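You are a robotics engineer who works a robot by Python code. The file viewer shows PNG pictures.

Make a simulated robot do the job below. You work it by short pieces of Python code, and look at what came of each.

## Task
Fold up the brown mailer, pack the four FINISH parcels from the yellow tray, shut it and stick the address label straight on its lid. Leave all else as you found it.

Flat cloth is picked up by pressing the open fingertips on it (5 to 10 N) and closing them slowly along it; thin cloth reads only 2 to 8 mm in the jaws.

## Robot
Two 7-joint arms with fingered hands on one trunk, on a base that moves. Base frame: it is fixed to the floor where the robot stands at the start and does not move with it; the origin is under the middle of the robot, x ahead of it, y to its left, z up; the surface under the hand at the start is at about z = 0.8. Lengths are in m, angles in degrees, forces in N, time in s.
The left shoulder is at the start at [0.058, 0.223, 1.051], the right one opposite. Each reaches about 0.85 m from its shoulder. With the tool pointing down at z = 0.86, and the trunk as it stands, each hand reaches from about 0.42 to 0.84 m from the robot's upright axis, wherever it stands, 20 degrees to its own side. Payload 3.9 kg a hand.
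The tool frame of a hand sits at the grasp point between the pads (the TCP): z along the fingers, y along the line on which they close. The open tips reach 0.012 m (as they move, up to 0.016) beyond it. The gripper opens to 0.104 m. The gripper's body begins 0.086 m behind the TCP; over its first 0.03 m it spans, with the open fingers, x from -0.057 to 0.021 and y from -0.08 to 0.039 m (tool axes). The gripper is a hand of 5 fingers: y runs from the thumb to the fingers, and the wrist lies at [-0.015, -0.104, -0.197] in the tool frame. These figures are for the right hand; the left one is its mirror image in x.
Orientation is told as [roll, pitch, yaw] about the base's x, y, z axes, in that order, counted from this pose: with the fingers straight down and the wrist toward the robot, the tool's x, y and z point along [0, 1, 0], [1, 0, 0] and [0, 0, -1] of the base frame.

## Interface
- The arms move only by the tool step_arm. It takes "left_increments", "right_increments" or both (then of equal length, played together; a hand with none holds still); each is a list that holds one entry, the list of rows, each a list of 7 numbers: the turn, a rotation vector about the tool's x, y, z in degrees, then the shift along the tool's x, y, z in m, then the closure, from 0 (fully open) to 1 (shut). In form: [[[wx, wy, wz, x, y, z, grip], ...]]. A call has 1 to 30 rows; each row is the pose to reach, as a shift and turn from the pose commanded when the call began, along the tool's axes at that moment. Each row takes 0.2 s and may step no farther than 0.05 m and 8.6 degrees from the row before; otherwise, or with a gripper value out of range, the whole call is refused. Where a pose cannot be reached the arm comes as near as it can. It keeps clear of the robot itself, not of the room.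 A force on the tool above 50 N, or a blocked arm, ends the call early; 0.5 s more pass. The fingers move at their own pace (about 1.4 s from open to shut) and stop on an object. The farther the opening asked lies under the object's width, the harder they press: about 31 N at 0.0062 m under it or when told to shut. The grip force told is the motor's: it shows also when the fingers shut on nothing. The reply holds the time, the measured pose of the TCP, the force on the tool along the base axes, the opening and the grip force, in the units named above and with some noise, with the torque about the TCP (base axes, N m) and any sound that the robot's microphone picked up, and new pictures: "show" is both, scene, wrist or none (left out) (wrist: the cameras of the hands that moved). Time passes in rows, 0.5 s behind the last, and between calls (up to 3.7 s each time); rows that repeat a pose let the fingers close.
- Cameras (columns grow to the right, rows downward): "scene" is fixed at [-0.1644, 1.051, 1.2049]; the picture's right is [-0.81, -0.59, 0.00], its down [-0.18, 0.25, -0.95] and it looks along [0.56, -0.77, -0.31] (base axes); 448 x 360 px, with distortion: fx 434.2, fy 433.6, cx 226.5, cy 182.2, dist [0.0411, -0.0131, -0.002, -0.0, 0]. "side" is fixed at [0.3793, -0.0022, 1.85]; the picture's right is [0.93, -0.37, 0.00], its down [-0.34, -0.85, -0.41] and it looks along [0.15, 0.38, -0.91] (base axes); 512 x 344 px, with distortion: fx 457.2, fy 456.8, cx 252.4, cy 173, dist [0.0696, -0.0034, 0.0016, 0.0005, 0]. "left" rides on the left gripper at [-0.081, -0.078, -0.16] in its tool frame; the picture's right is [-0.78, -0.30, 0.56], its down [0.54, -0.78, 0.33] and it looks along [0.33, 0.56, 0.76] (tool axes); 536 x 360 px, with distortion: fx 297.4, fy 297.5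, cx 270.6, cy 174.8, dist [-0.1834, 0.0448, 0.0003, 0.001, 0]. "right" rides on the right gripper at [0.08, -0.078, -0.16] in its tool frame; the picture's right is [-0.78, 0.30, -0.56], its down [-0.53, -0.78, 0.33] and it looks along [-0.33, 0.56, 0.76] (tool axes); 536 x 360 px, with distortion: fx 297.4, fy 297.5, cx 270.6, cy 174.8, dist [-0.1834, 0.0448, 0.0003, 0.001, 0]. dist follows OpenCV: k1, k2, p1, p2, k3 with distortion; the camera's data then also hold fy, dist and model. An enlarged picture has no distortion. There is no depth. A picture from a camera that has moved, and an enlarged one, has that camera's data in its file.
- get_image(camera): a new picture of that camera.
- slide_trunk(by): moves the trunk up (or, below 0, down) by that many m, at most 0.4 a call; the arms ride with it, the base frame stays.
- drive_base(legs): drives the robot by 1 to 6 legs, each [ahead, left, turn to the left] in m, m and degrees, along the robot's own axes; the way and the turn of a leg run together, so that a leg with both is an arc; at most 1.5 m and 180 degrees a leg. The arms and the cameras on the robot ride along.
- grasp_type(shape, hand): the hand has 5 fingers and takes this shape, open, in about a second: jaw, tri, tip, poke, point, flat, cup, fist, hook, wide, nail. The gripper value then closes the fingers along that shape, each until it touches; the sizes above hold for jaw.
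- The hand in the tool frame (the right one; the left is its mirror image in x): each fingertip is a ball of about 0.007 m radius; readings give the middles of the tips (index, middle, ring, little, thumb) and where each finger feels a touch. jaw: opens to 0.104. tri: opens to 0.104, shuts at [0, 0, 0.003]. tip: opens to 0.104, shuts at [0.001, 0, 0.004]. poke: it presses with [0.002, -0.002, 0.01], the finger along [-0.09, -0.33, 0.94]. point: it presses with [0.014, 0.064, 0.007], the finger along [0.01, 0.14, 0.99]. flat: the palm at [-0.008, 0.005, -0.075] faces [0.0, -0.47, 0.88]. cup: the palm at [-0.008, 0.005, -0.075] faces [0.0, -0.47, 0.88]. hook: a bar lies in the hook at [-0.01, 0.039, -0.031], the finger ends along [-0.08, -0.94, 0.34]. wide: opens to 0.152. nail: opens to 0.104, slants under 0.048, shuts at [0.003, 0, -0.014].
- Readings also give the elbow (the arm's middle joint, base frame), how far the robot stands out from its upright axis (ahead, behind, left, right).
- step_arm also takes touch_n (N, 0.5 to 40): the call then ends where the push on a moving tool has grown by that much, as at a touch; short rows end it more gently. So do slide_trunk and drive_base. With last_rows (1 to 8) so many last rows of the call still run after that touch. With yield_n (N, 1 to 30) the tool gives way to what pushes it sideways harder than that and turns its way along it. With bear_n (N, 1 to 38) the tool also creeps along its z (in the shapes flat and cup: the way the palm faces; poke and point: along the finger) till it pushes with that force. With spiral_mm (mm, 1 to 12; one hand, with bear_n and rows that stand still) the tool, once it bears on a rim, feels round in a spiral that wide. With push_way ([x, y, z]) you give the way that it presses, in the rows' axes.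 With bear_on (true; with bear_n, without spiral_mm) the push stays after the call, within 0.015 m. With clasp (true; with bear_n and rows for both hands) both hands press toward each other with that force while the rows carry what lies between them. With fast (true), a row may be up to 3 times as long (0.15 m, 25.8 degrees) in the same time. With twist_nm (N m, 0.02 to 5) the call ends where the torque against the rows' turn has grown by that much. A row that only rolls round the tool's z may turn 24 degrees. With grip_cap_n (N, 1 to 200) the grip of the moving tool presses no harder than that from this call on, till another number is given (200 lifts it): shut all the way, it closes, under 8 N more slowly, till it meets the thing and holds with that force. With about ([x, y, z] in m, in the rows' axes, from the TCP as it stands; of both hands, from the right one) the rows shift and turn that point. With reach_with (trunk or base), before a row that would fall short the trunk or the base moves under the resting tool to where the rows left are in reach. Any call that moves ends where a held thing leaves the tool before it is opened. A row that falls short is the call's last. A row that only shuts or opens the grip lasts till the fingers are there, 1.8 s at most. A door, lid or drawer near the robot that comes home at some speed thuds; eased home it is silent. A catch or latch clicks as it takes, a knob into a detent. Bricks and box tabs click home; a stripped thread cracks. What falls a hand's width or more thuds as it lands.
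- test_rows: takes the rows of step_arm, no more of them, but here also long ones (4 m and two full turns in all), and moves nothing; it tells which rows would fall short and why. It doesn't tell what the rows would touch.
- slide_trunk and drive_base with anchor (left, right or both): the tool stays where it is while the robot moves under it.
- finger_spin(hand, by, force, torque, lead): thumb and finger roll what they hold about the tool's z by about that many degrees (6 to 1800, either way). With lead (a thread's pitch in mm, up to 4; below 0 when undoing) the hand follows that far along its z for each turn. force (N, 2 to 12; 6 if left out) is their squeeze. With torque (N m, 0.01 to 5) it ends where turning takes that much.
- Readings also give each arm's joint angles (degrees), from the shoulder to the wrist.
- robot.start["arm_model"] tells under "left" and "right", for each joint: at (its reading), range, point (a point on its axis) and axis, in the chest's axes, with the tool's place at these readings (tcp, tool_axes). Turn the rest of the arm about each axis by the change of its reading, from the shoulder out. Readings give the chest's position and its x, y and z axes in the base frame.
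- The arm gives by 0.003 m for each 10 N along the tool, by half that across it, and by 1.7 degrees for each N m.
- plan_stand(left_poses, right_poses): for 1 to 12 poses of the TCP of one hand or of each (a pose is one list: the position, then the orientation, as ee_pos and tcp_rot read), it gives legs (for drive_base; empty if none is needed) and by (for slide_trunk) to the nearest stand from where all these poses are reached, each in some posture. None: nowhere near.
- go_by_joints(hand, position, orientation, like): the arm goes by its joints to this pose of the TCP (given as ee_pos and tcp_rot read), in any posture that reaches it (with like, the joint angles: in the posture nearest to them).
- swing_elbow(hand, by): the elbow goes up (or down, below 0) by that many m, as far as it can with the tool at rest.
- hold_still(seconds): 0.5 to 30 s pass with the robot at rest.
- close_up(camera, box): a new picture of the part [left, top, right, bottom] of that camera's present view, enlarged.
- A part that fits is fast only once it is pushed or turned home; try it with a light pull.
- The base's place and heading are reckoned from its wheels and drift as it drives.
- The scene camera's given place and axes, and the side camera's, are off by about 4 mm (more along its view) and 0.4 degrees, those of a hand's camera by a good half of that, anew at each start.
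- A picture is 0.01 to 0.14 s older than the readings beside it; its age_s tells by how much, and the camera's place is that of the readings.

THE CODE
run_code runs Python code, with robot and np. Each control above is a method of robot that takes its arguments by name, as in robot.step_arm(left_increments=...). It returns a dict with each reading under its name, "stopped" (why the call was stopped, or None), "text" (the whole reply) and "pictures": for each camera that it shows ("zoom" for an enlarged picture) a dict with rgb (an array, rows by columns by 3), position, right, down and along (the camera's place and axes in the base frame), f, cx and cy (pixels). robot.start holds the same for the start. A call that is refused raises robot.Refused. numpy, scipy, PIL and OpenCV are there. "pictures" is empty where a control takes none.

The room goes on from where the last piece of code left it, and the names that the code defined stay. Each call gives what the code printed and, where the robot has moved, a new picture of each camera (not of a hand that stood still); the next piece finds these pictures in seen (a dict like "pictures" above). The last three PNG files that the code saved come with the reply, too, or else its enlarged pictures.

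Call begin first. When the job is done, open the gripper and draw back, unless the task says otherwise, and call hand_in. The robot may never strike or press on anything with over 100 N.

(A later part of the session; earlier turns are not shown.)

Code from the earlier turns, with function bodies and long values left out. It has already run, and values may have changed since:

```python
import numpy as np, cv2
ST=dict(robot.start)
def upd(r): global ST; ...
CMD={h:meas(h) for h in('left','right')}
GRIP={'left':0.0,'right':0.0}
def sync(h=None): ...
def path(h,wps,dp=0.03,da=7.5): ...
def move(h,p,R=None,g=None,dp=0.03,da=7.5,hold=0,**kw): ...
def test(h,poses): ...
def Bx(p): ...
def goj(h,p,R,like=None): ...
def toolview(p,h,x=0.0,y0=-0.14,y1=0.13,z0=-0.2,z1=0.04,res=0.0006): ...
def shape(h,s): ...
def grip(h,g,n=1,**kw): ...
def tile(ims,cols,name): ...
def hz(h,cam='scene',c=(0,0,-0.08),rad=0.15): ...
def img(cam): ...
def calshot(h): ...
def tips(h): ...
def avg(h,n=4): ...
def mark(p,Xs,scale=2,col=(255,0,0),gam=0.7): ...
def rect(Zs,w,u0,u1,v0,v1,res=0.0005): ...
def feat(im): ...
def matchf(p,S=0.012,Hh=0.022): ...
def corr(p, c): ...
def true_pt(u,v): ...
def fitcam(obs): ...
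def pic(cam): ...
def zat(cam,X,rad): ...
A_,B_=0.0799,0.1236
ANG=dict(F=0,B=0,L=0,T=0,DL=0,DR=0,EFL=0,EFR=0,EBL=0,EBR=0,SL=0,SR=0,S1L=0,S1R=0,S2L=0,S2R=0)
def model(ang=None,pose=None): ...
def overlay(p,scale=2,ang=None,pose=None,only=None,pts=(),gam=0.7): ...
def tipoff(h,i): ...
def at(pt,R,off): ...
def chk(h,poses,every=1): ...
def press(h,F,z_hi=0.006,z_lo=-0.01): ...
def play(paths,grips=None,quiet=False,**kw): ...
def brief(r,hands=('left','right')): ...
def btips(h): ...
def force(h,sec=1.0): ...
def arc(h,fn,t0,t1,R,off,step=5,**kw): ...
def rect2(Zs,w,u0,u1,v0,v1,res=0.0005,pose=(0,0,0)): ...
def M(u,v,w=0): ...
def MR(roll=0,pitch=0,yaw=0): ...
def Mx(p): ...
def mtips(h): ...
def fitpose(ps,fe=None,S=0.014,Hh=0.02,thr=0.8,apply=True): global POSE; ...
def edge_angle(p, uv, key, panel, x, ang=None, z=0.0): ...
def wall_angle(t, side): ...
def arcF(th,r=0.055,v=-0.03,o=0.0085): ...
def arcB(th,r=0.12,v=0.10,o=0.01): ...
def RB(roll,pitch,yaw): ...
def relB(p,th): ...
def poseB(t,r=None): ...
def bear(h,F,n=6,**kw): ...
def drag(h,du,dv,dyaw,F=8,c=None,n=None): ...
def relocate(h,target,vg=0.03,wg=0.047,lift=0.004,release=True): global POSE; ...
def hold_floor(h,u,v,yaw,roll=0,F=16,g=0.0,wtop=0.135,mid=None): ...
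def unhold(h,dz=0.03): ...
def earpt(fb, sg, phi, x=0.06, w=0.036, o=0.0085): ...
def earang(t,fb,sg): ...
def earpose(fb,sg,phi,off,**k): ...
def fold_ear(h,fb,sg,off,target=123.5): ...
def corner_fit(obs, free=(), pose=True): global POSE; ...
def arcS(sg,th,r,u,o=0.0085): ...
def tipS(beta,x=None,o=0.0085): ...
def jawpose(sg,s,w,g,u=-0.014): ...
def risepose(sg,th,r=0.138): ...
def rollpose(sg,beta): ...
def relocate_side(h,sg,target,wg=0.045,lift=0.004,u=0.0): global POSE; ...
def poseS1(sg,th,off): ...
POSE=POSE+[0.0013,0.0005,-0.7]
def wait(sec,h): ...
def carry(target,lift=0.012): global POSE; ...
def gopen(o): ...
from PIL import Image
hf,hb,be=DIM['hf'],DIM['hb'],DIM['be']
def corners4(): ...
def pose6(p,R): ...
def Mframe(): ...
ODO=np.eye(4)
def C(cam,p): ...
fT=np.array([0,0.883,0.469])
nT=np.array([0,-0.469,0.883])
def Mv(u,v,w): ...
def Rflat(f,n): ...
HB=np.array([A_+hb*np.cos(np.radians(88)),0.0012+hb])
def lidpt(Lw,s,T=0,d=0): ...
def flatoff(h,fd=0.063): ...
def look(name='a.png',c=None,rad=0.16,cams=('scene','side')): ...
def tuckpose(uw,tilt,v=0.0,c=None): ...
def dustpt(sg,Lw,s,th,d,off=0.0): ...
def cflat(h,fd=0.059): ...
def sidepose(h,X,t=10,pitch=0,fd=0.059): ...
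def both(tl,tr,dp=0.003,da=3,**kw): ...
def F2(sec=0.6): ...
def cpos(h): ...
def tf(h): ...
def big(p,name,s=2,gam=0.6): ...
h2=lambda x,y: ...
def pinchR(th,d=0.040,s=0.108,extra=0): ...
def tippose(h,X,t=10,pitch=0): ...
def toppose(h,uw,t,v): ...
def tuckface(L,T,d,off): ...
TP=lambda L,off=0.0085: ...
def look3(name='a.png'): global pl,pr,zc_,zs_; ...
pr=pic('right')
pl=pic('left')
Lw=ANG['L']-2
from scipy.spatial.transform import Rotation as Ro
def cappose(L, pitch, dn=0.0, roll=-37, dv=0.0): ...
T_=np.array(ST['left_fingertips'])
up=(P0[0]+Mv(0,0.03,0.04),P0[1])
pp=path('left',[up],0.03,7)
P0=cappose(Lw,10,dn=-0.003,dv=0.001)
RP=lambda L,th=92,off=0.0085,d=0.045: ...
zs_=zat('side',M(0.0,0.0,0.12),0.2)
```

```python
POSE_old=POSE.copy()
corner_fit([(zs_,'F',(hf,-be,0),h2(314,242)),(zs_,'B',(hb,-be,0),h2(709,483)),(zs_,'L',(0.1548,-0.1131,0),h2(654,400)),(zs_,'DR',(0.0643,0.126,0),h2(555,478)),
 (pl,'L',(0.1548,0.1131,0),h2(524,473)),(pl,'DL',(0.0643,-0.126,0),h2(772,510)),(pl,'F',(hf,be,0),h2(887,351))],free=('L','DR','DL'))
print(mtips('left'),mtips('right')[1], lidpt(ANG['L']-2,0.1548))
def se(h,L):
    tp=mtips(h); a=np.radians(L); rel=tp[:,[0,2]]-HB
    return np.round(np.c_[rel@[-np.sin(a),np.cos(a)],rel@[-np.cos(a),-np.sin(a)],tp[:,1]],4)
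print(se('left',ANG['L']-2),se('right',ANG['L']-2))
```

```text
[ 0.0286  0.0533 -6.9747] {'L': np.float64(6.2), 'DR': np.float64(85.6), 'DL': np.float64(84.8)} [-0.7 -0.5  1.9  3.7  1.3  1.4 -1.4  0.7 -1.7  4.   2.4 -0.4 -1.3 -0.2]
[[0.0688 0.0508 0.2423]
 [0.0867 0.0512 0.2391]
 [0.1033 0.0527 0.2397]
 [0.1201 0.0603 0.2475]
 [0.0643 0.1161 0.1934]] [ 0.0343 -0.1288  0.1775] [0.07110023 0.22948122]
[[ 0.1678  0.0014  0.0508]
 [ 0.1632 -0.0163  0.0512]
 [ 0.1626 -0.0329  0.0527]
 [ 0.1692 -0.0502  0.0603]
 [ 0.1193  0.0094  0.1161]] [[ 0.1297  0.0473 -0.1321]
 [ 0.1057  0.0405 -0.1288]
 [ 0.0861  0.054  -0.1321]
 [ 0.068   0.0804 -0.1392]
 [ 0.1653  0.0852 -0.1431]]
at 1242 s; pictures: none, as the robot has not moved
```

```python
Lw=ANG['L']-2
pL,RL=CMD['left']; pR,RR=CMD['right']
r=both((pL+Mv(-0.007,0,0.0),RL),(pR+Mv(0,0.003,0),RR),dp=0.003,quiet=True)
pL,RL=CMD['left']; pR,RR=CMD['right']
gro=np.array([0.0023,0.0397,0.004]); G0=pL+RL@gro
Rm=Mframe()[1]
def capfollow(L,dpitch,dn):
    d=lidpt(L,0.1548)-lidpt(Lw,0.1548)
    R=Rm@Ro.from_euler('y',dpitch,degrees=True).as_matrix()@Rm.T@RL
    return (G0+Mv(d[0],0,d[1]-dn)-R@gro,R)
def rfollow(L):
    d=dustpt(-1,L,0.106,90,0.041)-dustpt(-1,Lw,0.106,90,0.041)
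    return (pR+Mv(*d),RR)
Ls=[Lw,8,12,16,20,24,28,32]
wl=[capfollow(L,-(L-Lw)*0.62,min(0.007,0.002+(L-Lw)*0.0003)) for L in Ls]; wr=[rfollow(L) for L in Ls]
print(test('left',wl)[:40],test('right',wr)[:40])
r=both(wl,wr,dp=0.005,da=3)
print(F2(0.5),ST['left_touch'],tf('right'))
ANG['L']=34; ANG['DR']=89; ANG['DL']=89; POSE[1]-=0.004
look3()
```

```text
every row is in reach
left fingertips at every row is in reach
right fingertips a
  # ['left_touch: [[-0.0051, 0.0397, 0.0077], -, -, -, [0.0003, -0.034, 0.0067]]', 'right_touch: [-, [-0.0098, 0.1054, -0.0144], -, -, -]']
t=1247.6 stop=None
  left: box=[0.0352, 0.1378, 0.1918] rpy=[9.3, -37.6, -100.8] F=[-2.2, 1.0, 4.1] open=0.064 gf=0.9 q=[51, 37, -35, 74, 123, -81, -81]
  right: box=[-0.0862, -0.0154, 0.1618] rpy=[87.5, 4.1, -19.6] F=[0.2, -1.0, 1.6] open=0.096 gf=0.0 q=[-7, 24, -30, 130, 1, -23, 107]
{'left': array([-1.8,  1.1,  4.2]), 'right': array([ 0.8, -1.6,  0.8])} [[-0.0055, 0.0399, 0.0087], None, None, None, [0.0001, -0.0336, 0.0071]] [None, 0.086, None, None, None]
at 1248 s; pictures: scene, right, left, side, a.png
```

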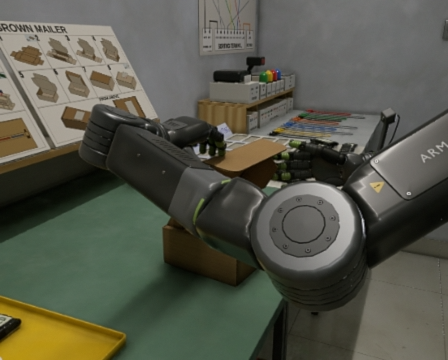

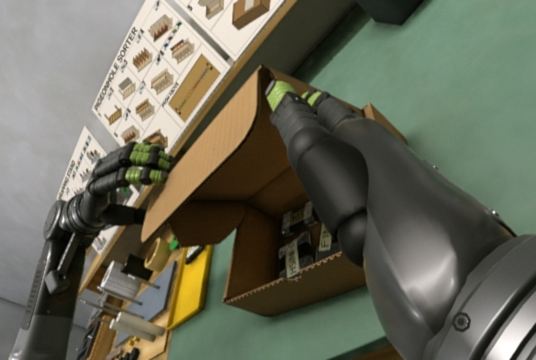

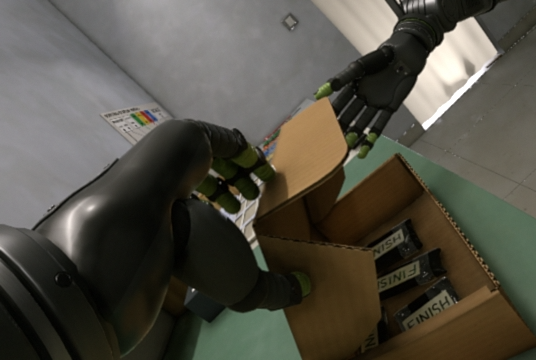

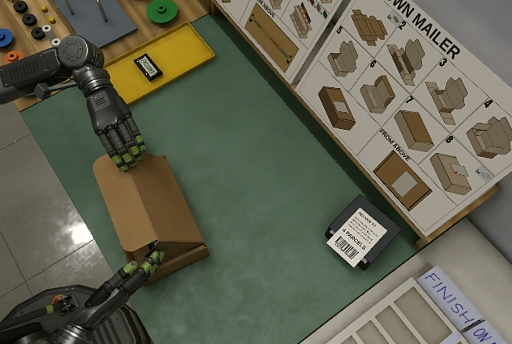

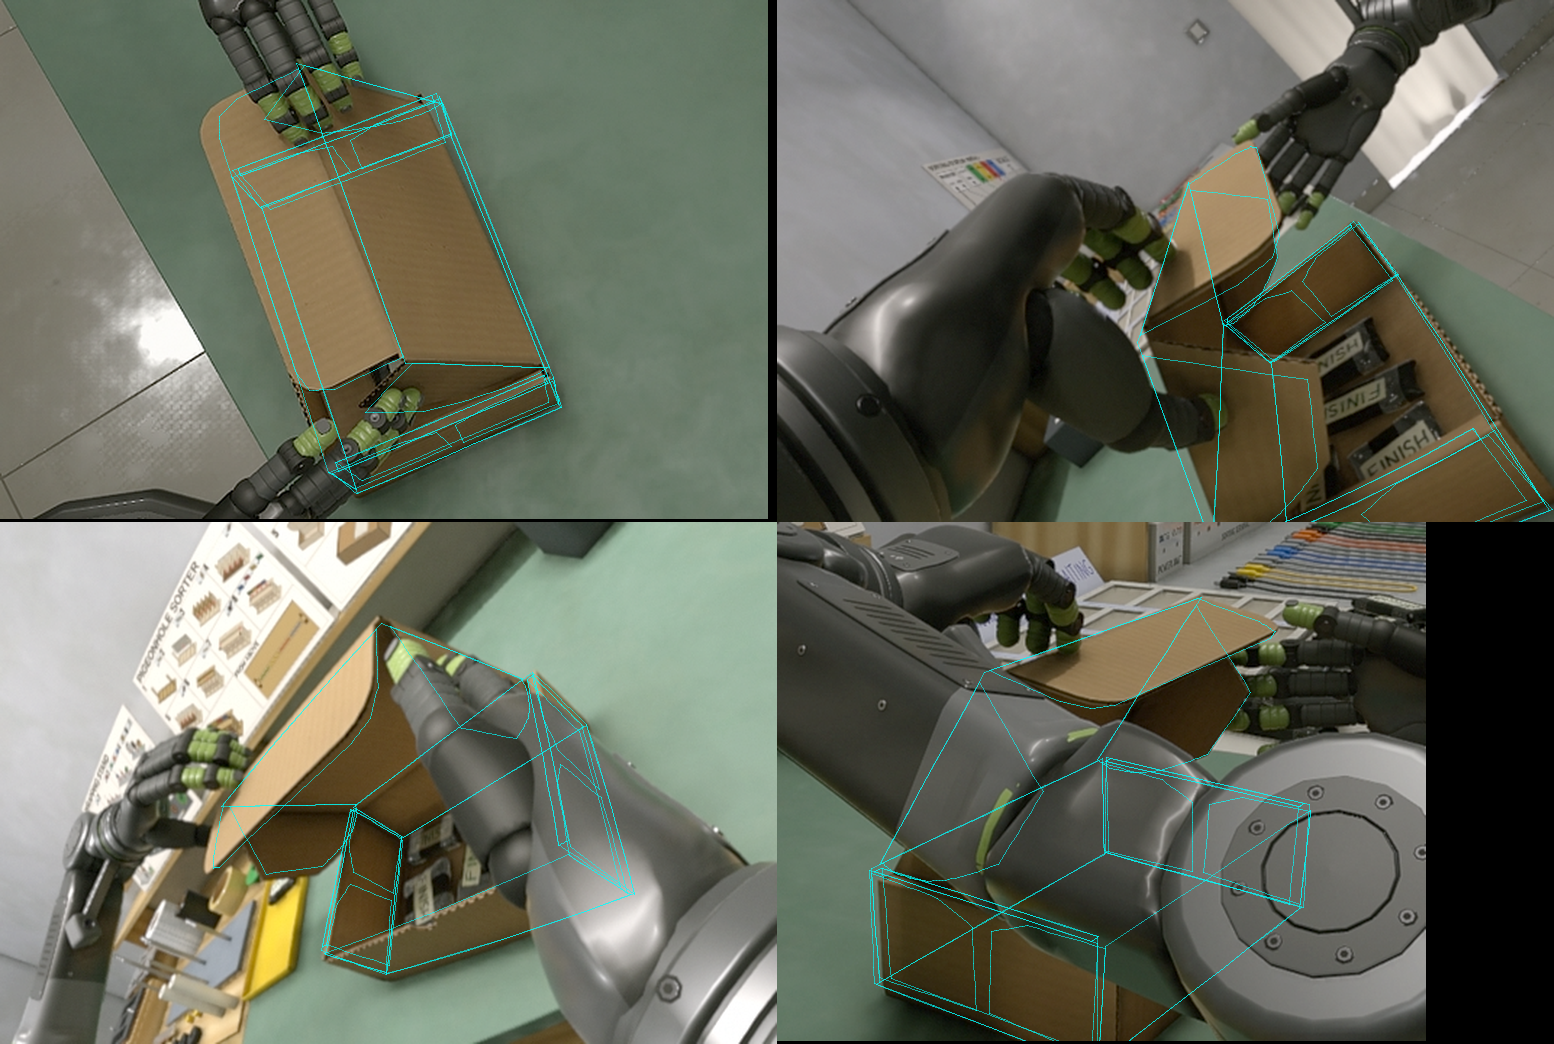

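```python
print(Bx(np.array(ST['left_elbow'])),Bx(np.array(ST['right_elbow'])))
zz=[zat('side',M(0.05,-0.12,0.08),0.05),zat('left',M(0.05,-0.115,0.08),0.05),zat('right',M(0.05,0.115,0.08),0.05),zat('scene',M(0.05,0.12,0.08),0.05)]
tile([Image.fromarray(((z_['rgb']/255.)**0.55*255).astype('uint8')).resize((700,480)) for z_ in zz],2,'a.png')
```

```text
[-0.23427829  0.40717138  0.2268    ] [-0.47772668 -0.34898116  0.0884    ]
at 1248 s; pictures: a.png
```

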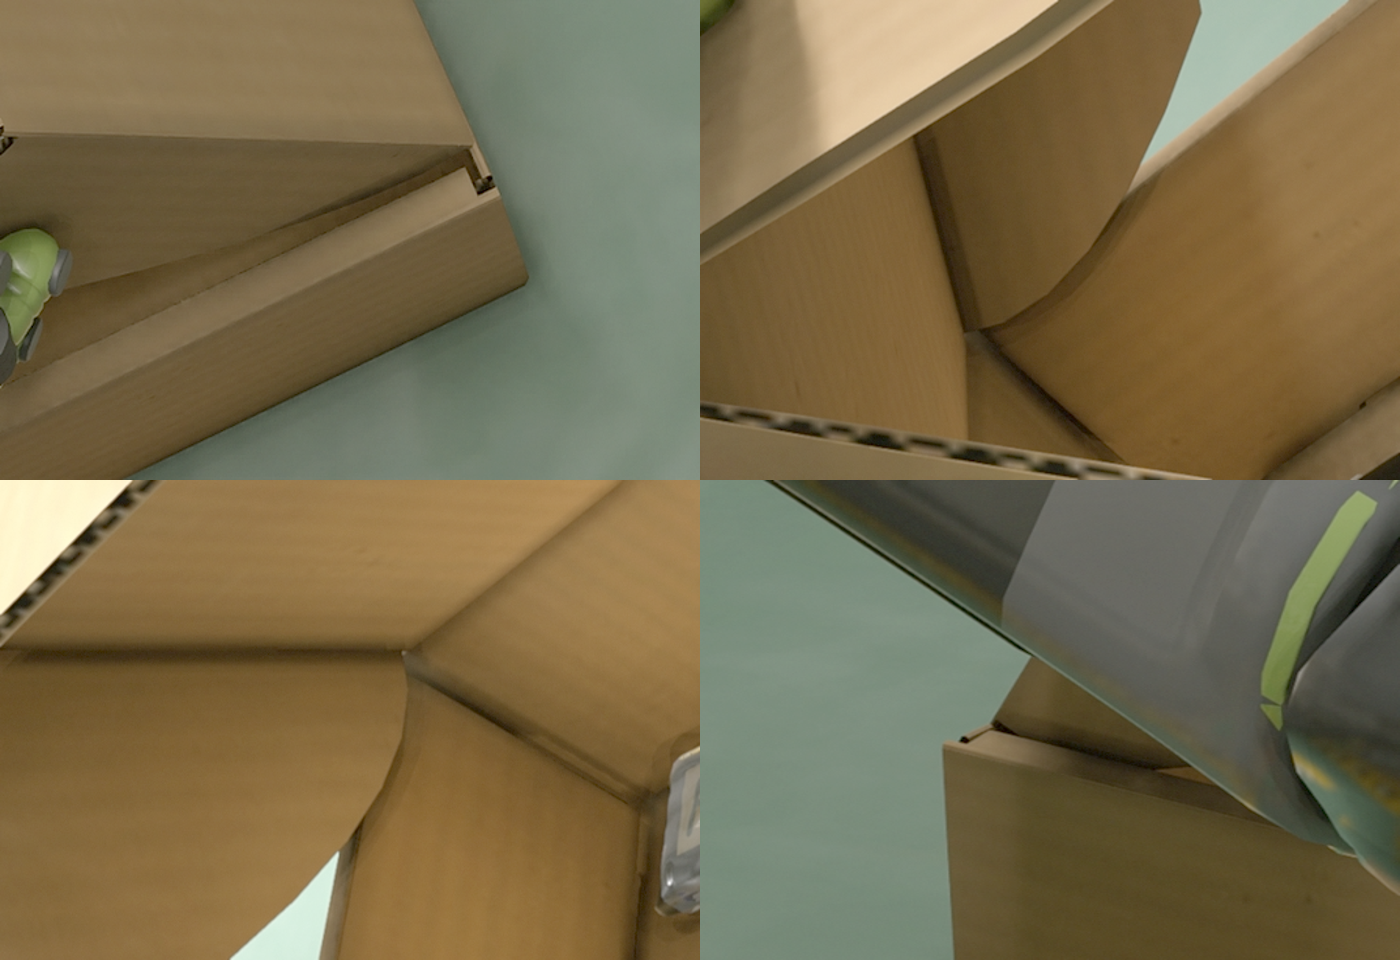

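```python
r=both([capfollow(38,-18,0.007)],[rfollow(38)],dp=0.005,da=3,quiet=True)
p,R=CMD['right']
r=play({'right':path('right',[(p+Mv(0,-0.02,0.002),R),(p+Mv(0.02,-0.09,0.03),R)],0.006,3)},{'right':0.0},quiet=True)
print(F2(0.5),ST['left_touch'])
def capf2(L,dpitch,dn,du=0,dv=0):
    p,R=capfollow(L,dpitch,dn); return (p+Mv(du,dv,0),R)
wl=[capf2(42,-17,0.007,-0.002,0.002),capf2(48,-15,0.007,-0.003,0.004),capf2(54,-14,0.007,-0.004,0.005)]
print(test('left',wl)[:40])
r=play({'left':path('left',wl,0.005,3)},{'left':GRIP['left']})
print(F2(0.5),ST['left_touch'],Bx(np.array(ST['left_elbow'])))
ANG['L']=56
look3()
```

```text
{'left': array([-1. ,  0.9,  2.8]), 'right': array([ 0.5,  0.1, -0. ])} [[-0.0054, 0.0397, 0.008], None, None, None, [0.0004, -0.0339, 0.0071]]
every row is in reach
left fingertips at
  # ['left_touch: [[-0.0027, 0.0369, 0.0085], -, -, -, -]']
t=1257.1 stop=None
  left: box=[-0.0109, 0.1466, 0.1502] rpy=[5.3, -37.4, -98.3] F=[-0.8, -0.5, 2.8] open=0.0648 gf=0.2 q=[42, 43, -35, 82, 125, -78, -81]
{'left': array([-0.8, -0.9,  2.4]), 'right': array([-0.4, -0.1, -0. ])} [[-0.0029, 0.0365, 0.0093], None, None, None, None] [-0.27273597  0.43671892  0.2071    ]
at 1258 s; pictures: scene, right, left, side, a.png
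```

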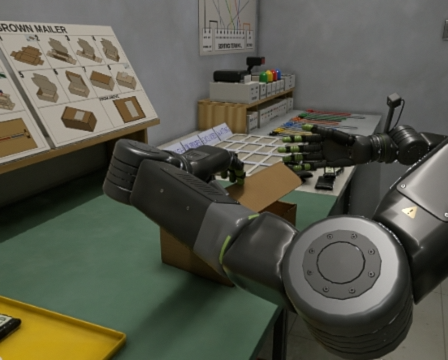

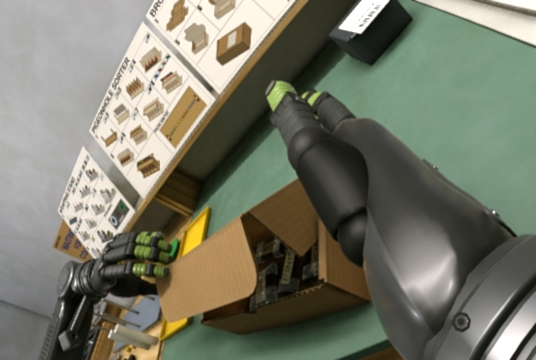

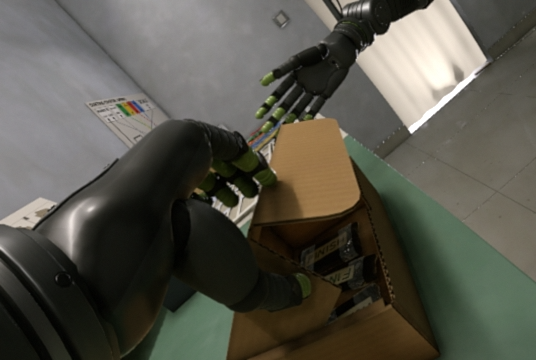

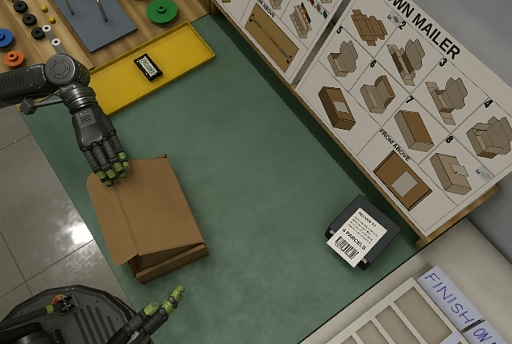

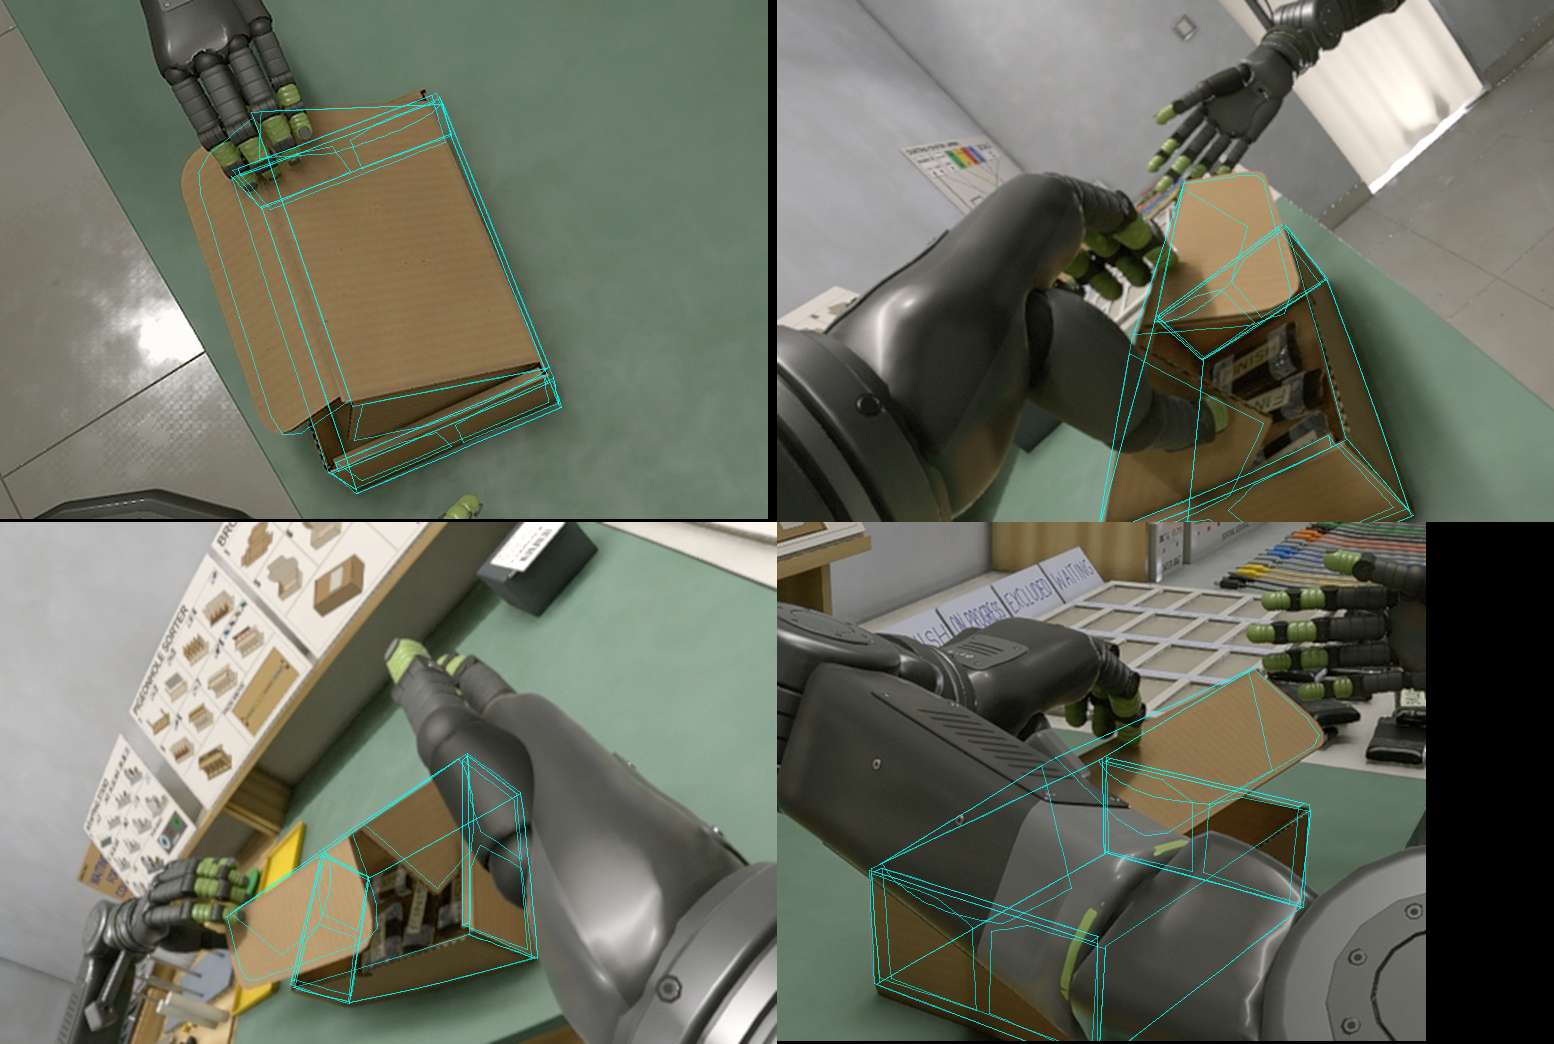

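```python
wl=[capf2(60,-14,0.007,-0.003,0.006),capf2(66,-14,0.007,-0.002,0.007)]
r=play({'left':path('left',wl,0.005,3)},{'left':GRIP['left']})
print(F2(0.5),ST['left_touch'],mtips('left'))
wl=[capf2(56,-14,0.0,0.0,0.010),capf2(46,-14,0,0,0.012),capf2(36,-14,0,0,0.014),capf2(28,-10,-0.01,0,0.02)]
r=play({'left':path('left',wl,0.006,3)},{'left':GRIP['left']},quiet=True)
print(F2(0.5))
p,R=CMD['left']
r=move('left',M(0.0,0.24,0.24),MR(0,0,-65),quiet=True)
sync()
pr=pic('right'); pl=pic('left'); zs_=zat('side',M(-0.01,0.0,0.1),0.2)
big(zs_,'a.png'); big(pl,'b.png'); big(pr,'c.png')
```

```text
# ['left_touch: [[-0.0021, 0.0385, 0.0086], [0.0071, 0.0403, 0.0115], -, -, -]']
t=1259.8 stop=None
  left: box=[-0.0263, 0.1509, 0.1216] rpy=[5.3, -37.2, -98.2] F=[-1.3, -0.5, 2.4] open=0.0648 gf=0.1 q=[37, 43, -34, 83, 125, -77, -85]
{'left': array([-0.9, -1.2,  2.6]), 'right': array([ 0. , -0. ,  0.3])} [[-0.0021, 0.037, 0.0079], [0.0077, 0.0404, 0.0122], None, None, None] [[-0.0736  0.0603  0.1415]
 [-0.0565  0.0608  0.1435]
 [-0.0393  0.0647  0.1467]
 [-0.0267  0.0694  0.16  ]
 [-0.0663  0.124   0.0955]]
{'left': array([-0.1,  0.1,  0.4]), 'right': array([-0.1,  0.3, -0. ])}
at 1268 s; pictures: scene, left, side, a.png, b.png, c.png
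```

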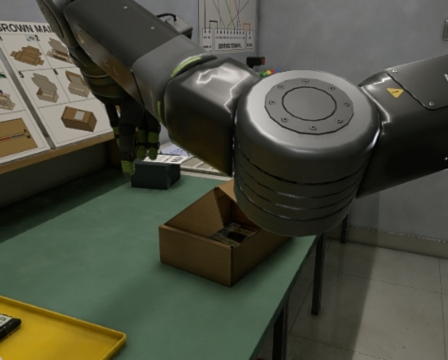

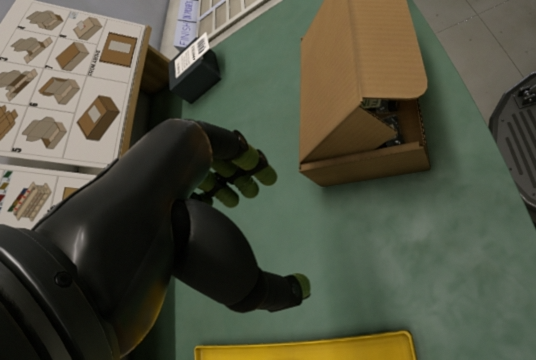

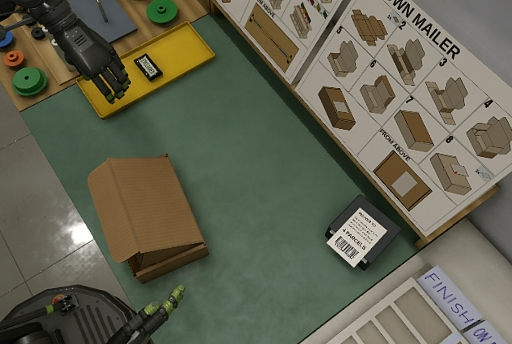

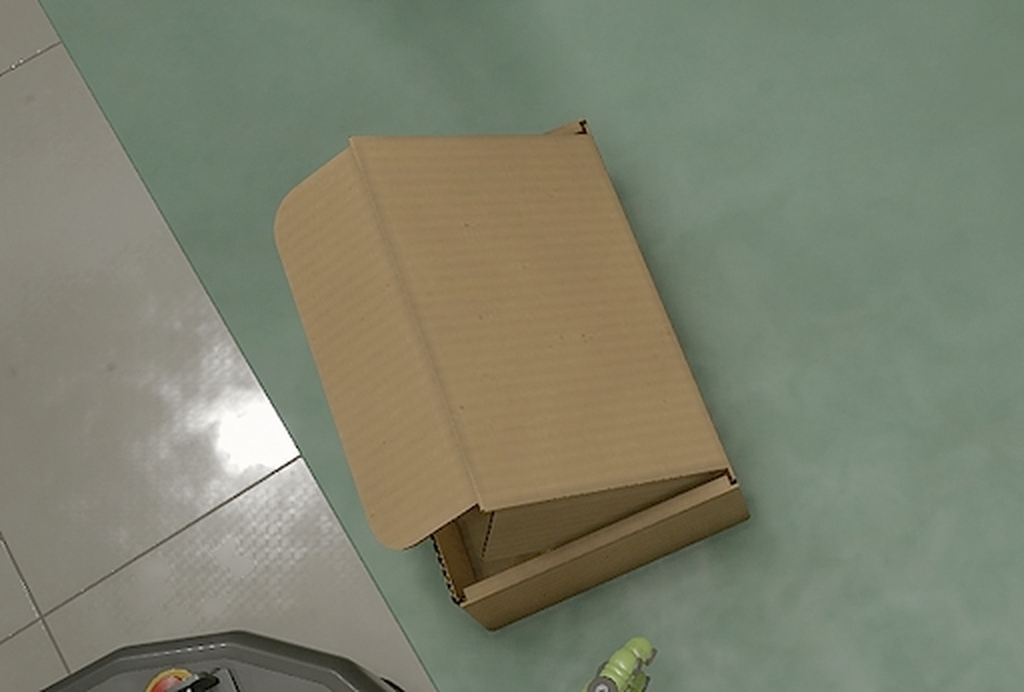

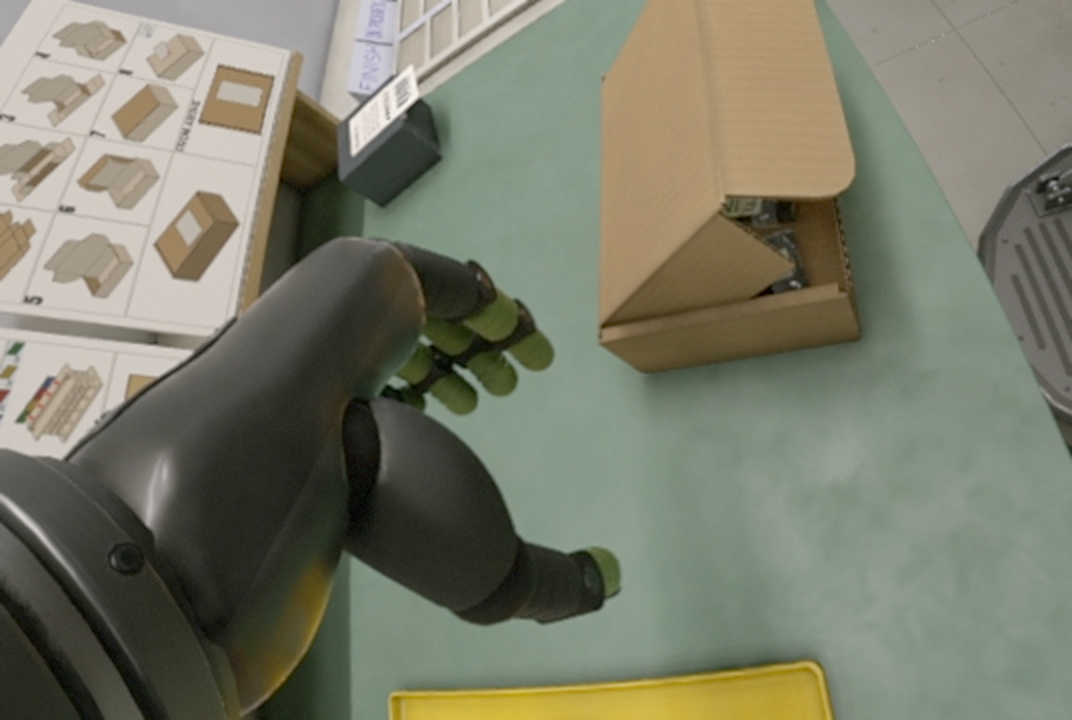

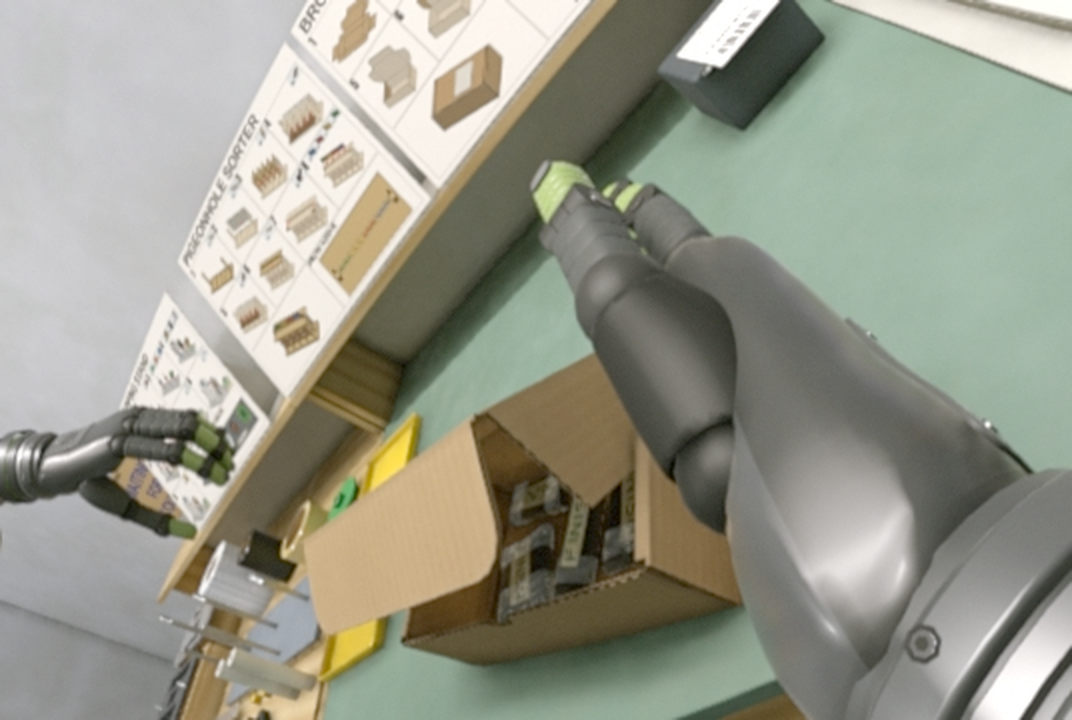

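```python
ANG['L']=52; ANG['T']=69
corner_fit([(zs_,'F',(hf,be,0),h2(458,600)),(zs_,'B',(hb,-be,0),h2(733,473)),(zs_,'B',(hb,be,0),h2(587,123)),(zs_,'L',(0.1548,-0.1131,0),h2(482,508)),(zs_,'L',(0.1548,0.1131,0),h2(352,138)),
 (pr,'F',(hf,-be,0),h2(406,641)),(pr,'F',(hf,be,0),h2(643,566)),(pr,'L',(0.1548,-0.1131,0),h2(476,416)),(pl,'L',(0.1548,0.1131,0),h2(722,206)),(pl,'F',(hf,-be,0),h2(850,289))],free=('L',))
tile([overlay(zs_,1.5),overlay(pl,1.45),overlay(pr,1.45)],2,'a.png')
x,y,hd=ST['robot x, y, heading']; print(Mx(np.array([x,y,0.8])),hd, Bx(np.array(ST['chest position'])))
```

```text
[ 0.0278  0.0549 -6.2546] {'L': np.float64(54.0)} [-1.3  0.7  3.4  2.3  2.1  0.1  3.8  1.8  2.   0.5 -3.4  2.  -3.5  1.7
 -0.6 -1.5  2.5  2.5  3.   1. ]
[-0.48602572 -0.10801753  0.        ] 7.5 [-4.89048657e-01  4.05706700e-04  3.89800000e-01]
at 1268 s; pictures: a.png
```

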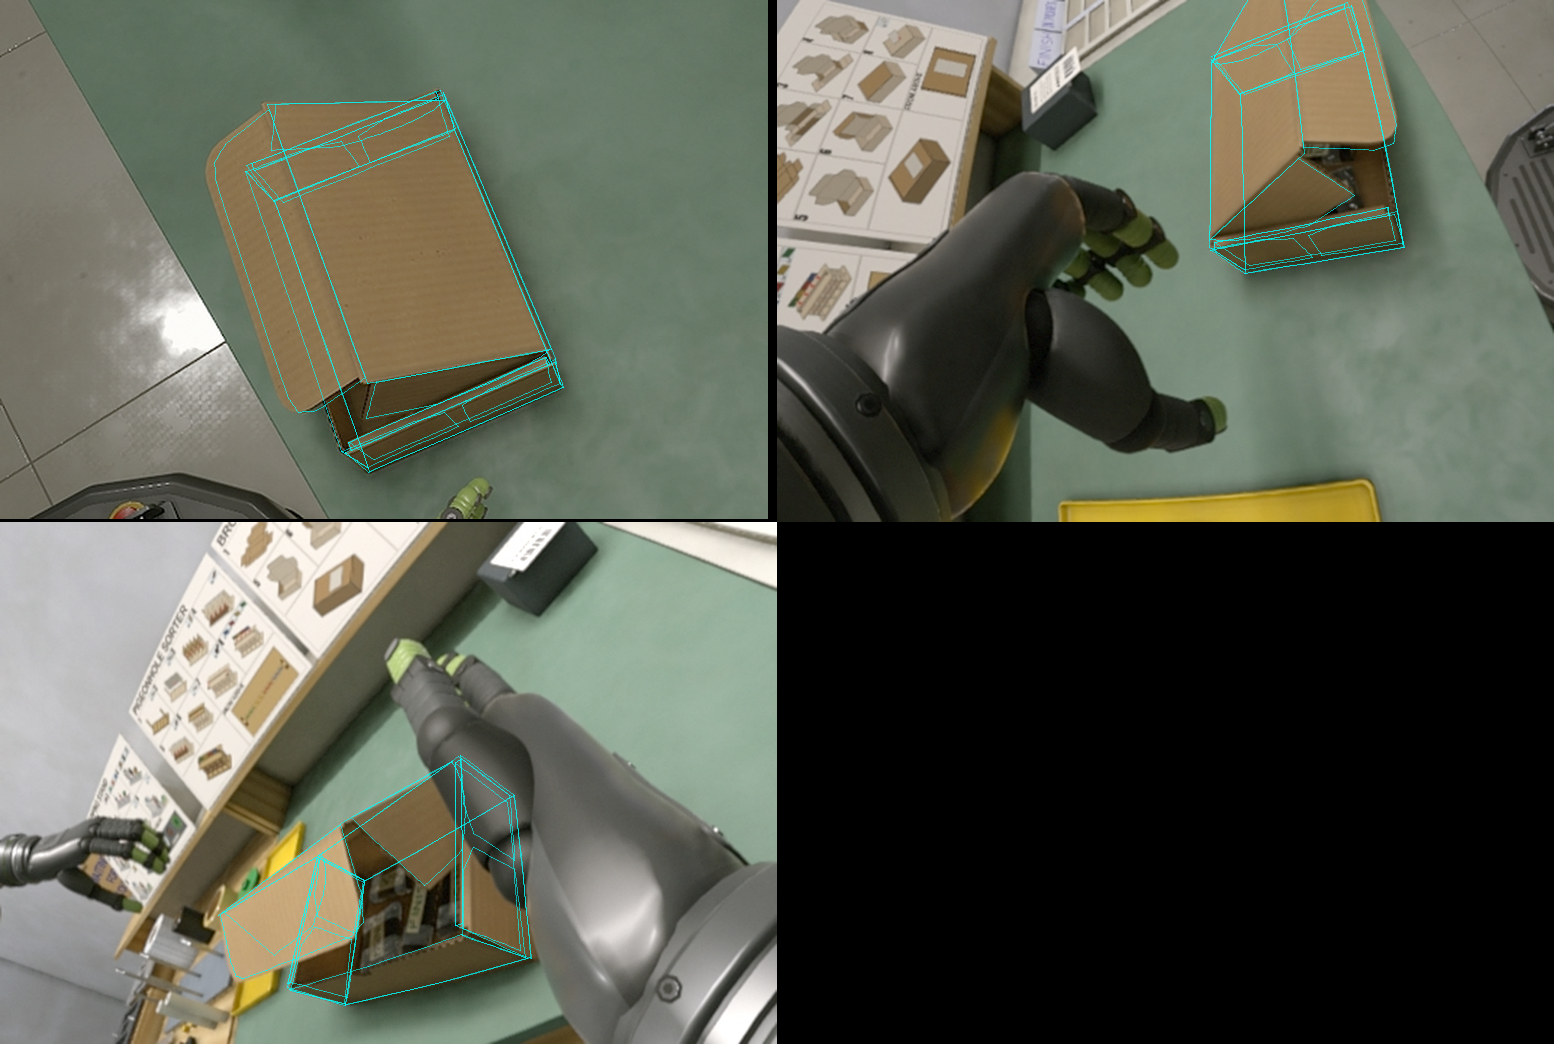

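```python
p,R=CMD['right']
pp=path('right',[(p+Mv(0.02,-0.06,0.05),R),(M(0.0,-0.30,0.27),MR(0,0,20))],0.035,7.5)
print(test('right',pp)[:60]); r=play({'right':pp},{'right':0.0},quiet=True)
shape('right','jaw'); shape('left','flat')
r=robot.drive_base(legs=[[0.068,0.10,0],[0,0,-5.7]]); upd(r); print(r['stopped'], r['robot x, y, heading'])
sync()
print(Mx(CMD['left'][0]),Mx(CMD['right'][0]))
def bracepose(du=0.0,gam=45,v=-0.015,w=0.042,lean=0):
    g=np.radians(gam); l=np.radians(lean)
    R=Rflat(Mv(np.sin(l)*np.cos(g),-np.sin(g),-np.cos(g)*np.cos(l)),Mv(-np.cos(l),0,-np.sin(l)))
    off=np.array([0.0105,0,0])+0.0847*fT-0.0668*nT
    return (M(0.083+0.0072+du,v,w)-R@off,R)
def lc(L,s,e):
    a=np.radians(L); return HB+s*np.array([-np.sin(a),np.cos(a)])+e*np.array([-np.cos(a),-np.sin(a)])
OP=0.061
def jawpose(L,ds=0.0,gap=0.0,op=OP,v=0.0,rot=0):
    # finger tips on the lid, thumb on the tuck; ds>0: further from the hinge
    yy=op/2+0.007
    fng=lc(L,0.101+ds,-0.0087-gap); ang=np.radians(43.1-(90-L)+rot)
    y=Mv(np.cos(ang),0,np.sin(ang)); z=Mv(np.sin(ang),0,-np.cos(ang)); R=np.array([np.cross(y,z),y,z]).T
    return (M(fng[0],v,fng[1])-R@np.array([0,yy,0.004]),R)
B0=bracepose(0.015); Bup=(B0[0]+Mv(0.01,0.05,0.12),B0[1])
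ppL=path('left',[Bup,B0],0.035,7.5); print(len(ppL),test('left',ppL)[:250]); chk('left',ppL,3)
J0=jawpose(52,0.04,0.012); Jup=(J0[0]+Mv(-0.01,0,0.07),J0[1])
ppR=path('right',[Jup],0.035,7.5); print(len(ppR),test('right',ppR+[J0,jawpose(54,-0.01),jawpose(62,-0.01),jawpose(71,-0.01),jawpose(80,0,0,0.09,rot=-10),jawpose(92,0,0,0.09,rot=-22)])[:250])
```

```text
every row is in reach
right fingertips at the last pose, as 
None [-0.1318, 0.3818, 1.7]
[0.09324162 0.28671814 0.2399    ] [ 0.03160027 -0.24564305  0.269     ]
15 every row is in reach
left fingertips at the last pose, as now bent (base frame): [[0.406, 0.378, 0.868], [0.405, 0.386, 0.844], [0.406, 0.409, 0.835], [0.402, 0.442, 0.838], [0.407, 0.39, 0.921]]
    [0.146 0.312 0.239] [ 74.  47. -49.  75.  98. -92. -41.] 0.0 0.0 elb [-0.11  0.52  0.33] wr [0.15 0.41 0.44]
    [0.128 0.259 0.236] [ 77.  38. -54.  67. 100. -98. -21.] 0.0 0.0 elb [-0.08  0.47  0.33] wr [0.19 0.36 0.43]
    [0.11  0.207 0.233] [  78.   30.  -56.   58.  104. -103.   -2.] 0.0 0.0 elb [-0.06  0.43  0.33] wr [0.21 0.31 0.4 ]
    [0.091 0.154 0.23 ] [  76.   23.  -57.   51.  110. -105.   16.] 0.0 0.0 elb [-0.05  0.4   0.32] wr [0.22 0.27 0.36]
    [0.078 0.112 0.169] [  70.   19.  -59.   49.  110. -100.   19.] 0.0 0.0 elb [-0.05  0.37  0.28] wr [0.22 0.24 0.29]
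8 every row is in reach
right fingertips at the last pose, as now bent (base frame): [[0.289, 0.403, 0.884], [0.29, 0.386, 0.883], [0.29, 0.369, 0.886], [0.28, 0.354, 0.903], [0.18, 0.394, 0.838]]
at 1276 s; pictures: scene, right, left, side
```

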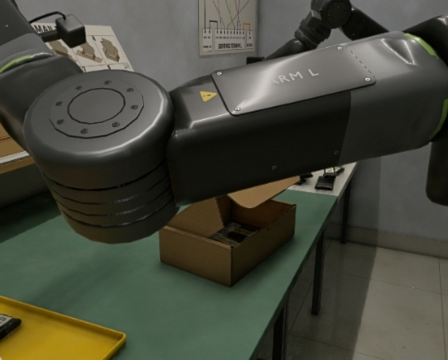

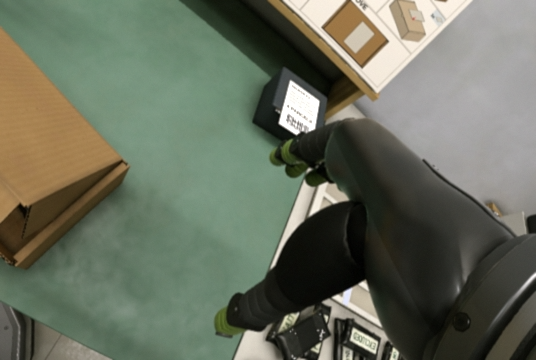

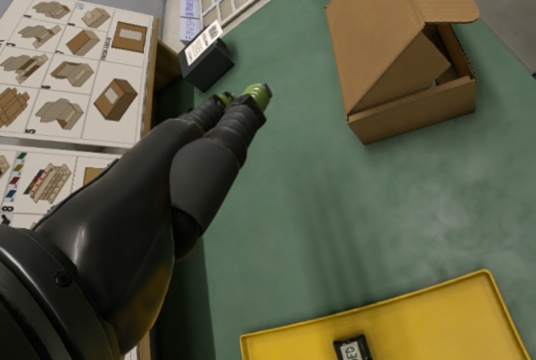

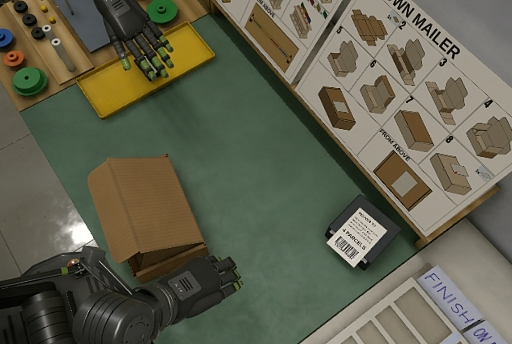

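```python
pr=pic('right'); pl=pic('left')
zz=[zat('right',M(A_,-be,hb),0.03),zat('right',M(-A_,-be,hf),0.03),zat('left',M(A_,be,hb),0.03),zat('left',M(-A_,be,hf),0.03)]
tile([overlay(z_,1) for z_ in zz],2,'a.png')
tile([overlay(pr,1.45),overlay(pl,1.45)],2,'b.png')
```

```text
at 1276 s; pictures: a.png, b.png
```

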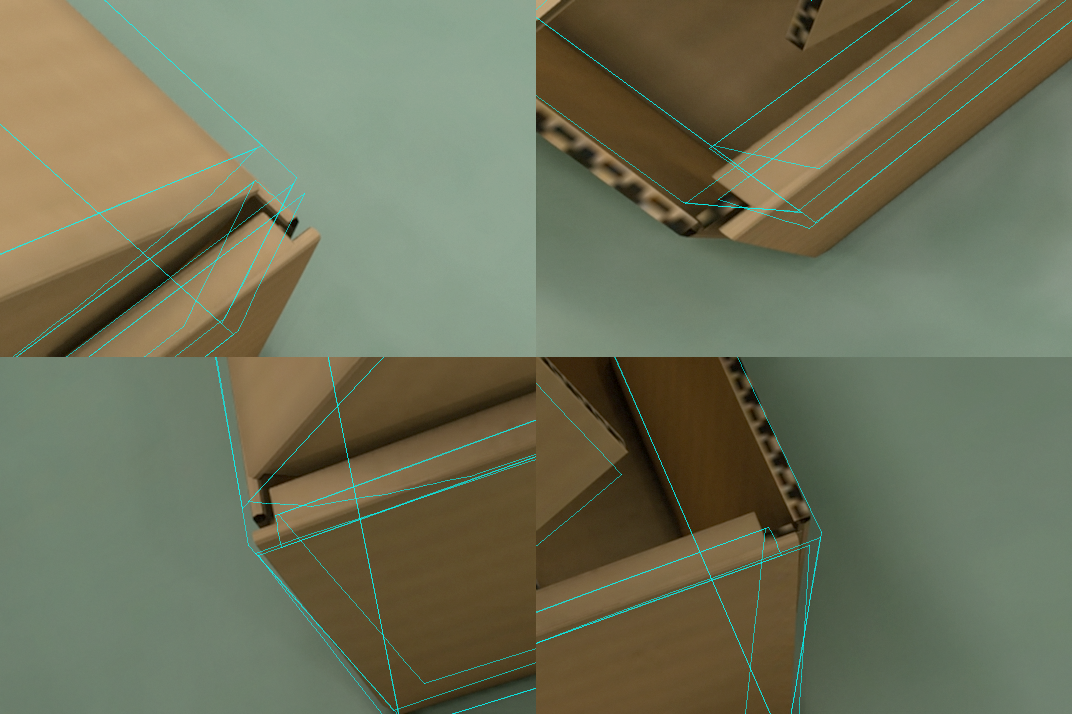

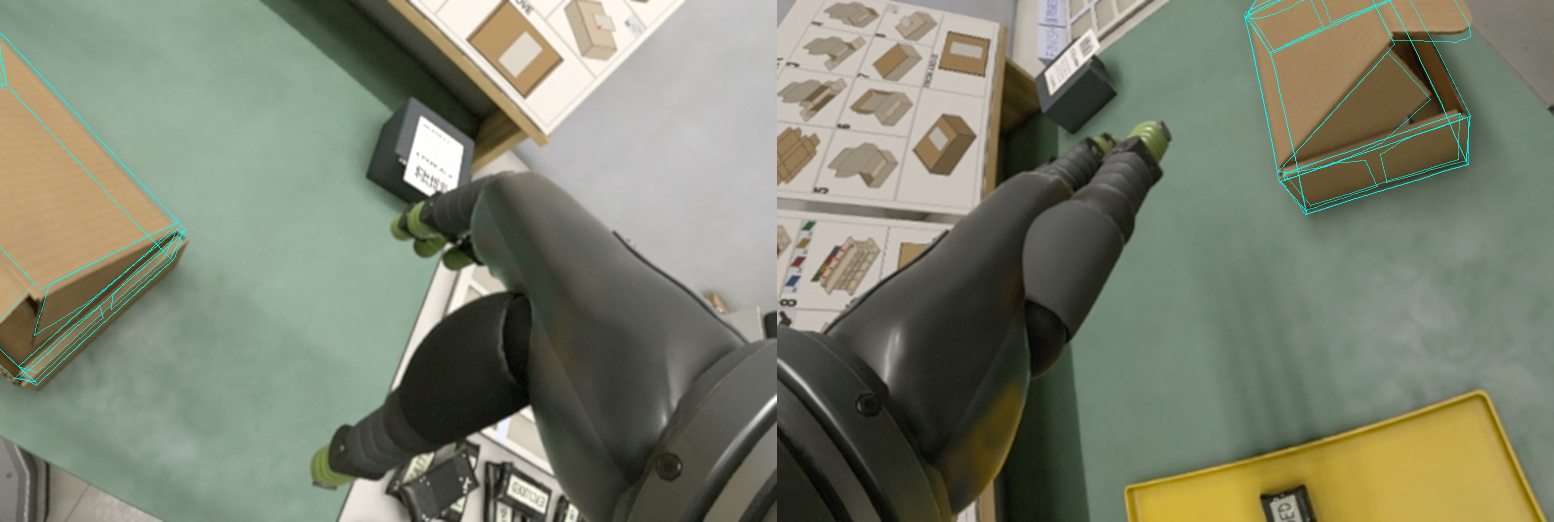

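```python
def refit_odo(obs):
    global ODO
    Ps=POSE.copy(); o0,R0=Mframe()
    corner_fit(obs)
    o1,R1=Mframe()
    D=np.eye(4); D[:3,:3]=R1@R0.T; D[:3,3]=o1-D[:3,:3]@o0
    ODO[:]=D@ODO
refit_odo([(zz[0],'B',(hb,-be,0),(295,222)),(zz[1],'F',(hf,be,0),(690-536,229)),(zz[2],'B',(hb,be,0),(260,521-357)),(zz[3],'F',(hf,-be,0),(804-536,518-357))])
B0=bracepose(0.012); Bup=(B0[0]+Mv(0.01,0.05,0.12),B0[1])
r=play({'left':path('left',[Bup,B0],0.03,7.5)},{'left':0.0})
sync('left')
r=move('left',*bracepose(0.001),dp=0.004,quiet=True)
J0=jawpose(52,0.04,0.012); Jup=(J0[0]+Mv(-0.01,0,0.07),J0[1])
r=play({'right':path('right',[Jup],0.03,7.5)},{'right':gopen(OP)},quiet=True)
sync('right')
r=move('right',*J0,dp=0.015,hold=1)
print(mtips('left'),se('right',52))
ANG['T']=68
look3()
```

```text
[ 0.0257  0.0506 -6.8269] {} [ 12.9 -12.9  -6.3   6.2 -13.8  -2.5  12.5  -2. ]
t=1280.1 stop=None
  left: box=[0.0654, 0.0818, 0.1117] rpy=[-64.6, 38.8, -59.9] F=[-0.6, -0.5, 0.3] open=0.0002 gf=0.1 q=[66, 15, -61, 47, 107, -95, 15]
t=1285.1 stop=None
  right: box=[-0.0288, 0.0583, 0.1798] rpy=[-0.1, -5.0, -6.8] F=[-0.2, 0.3, 0.4] open=0.0609 gf=0.1 q=[96, 17, -98, 128, 50, -98, 111]
[[ 0.091  -0.0204  0.0648]
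 [ 0.0906 -0.0135  0.0416]
 [ 0.0919  0.0088  0.0309]
 [ 0.0886  0.0422  0.0353]
 [ 0.0921 -0.0085  0.117 ]] [[ 0.1424 -0.0205  0.0069]
 [ 0.1425 -0.021  -0.0099]
 [ 0.1437 -0.0248 -0.0266]
 [ 0.1543 -0.0304 -0.0395]
 [ 0.1982  0.0306  0.0008]]
at 1285 s; pictures: scene, right, left, side, a.png
```

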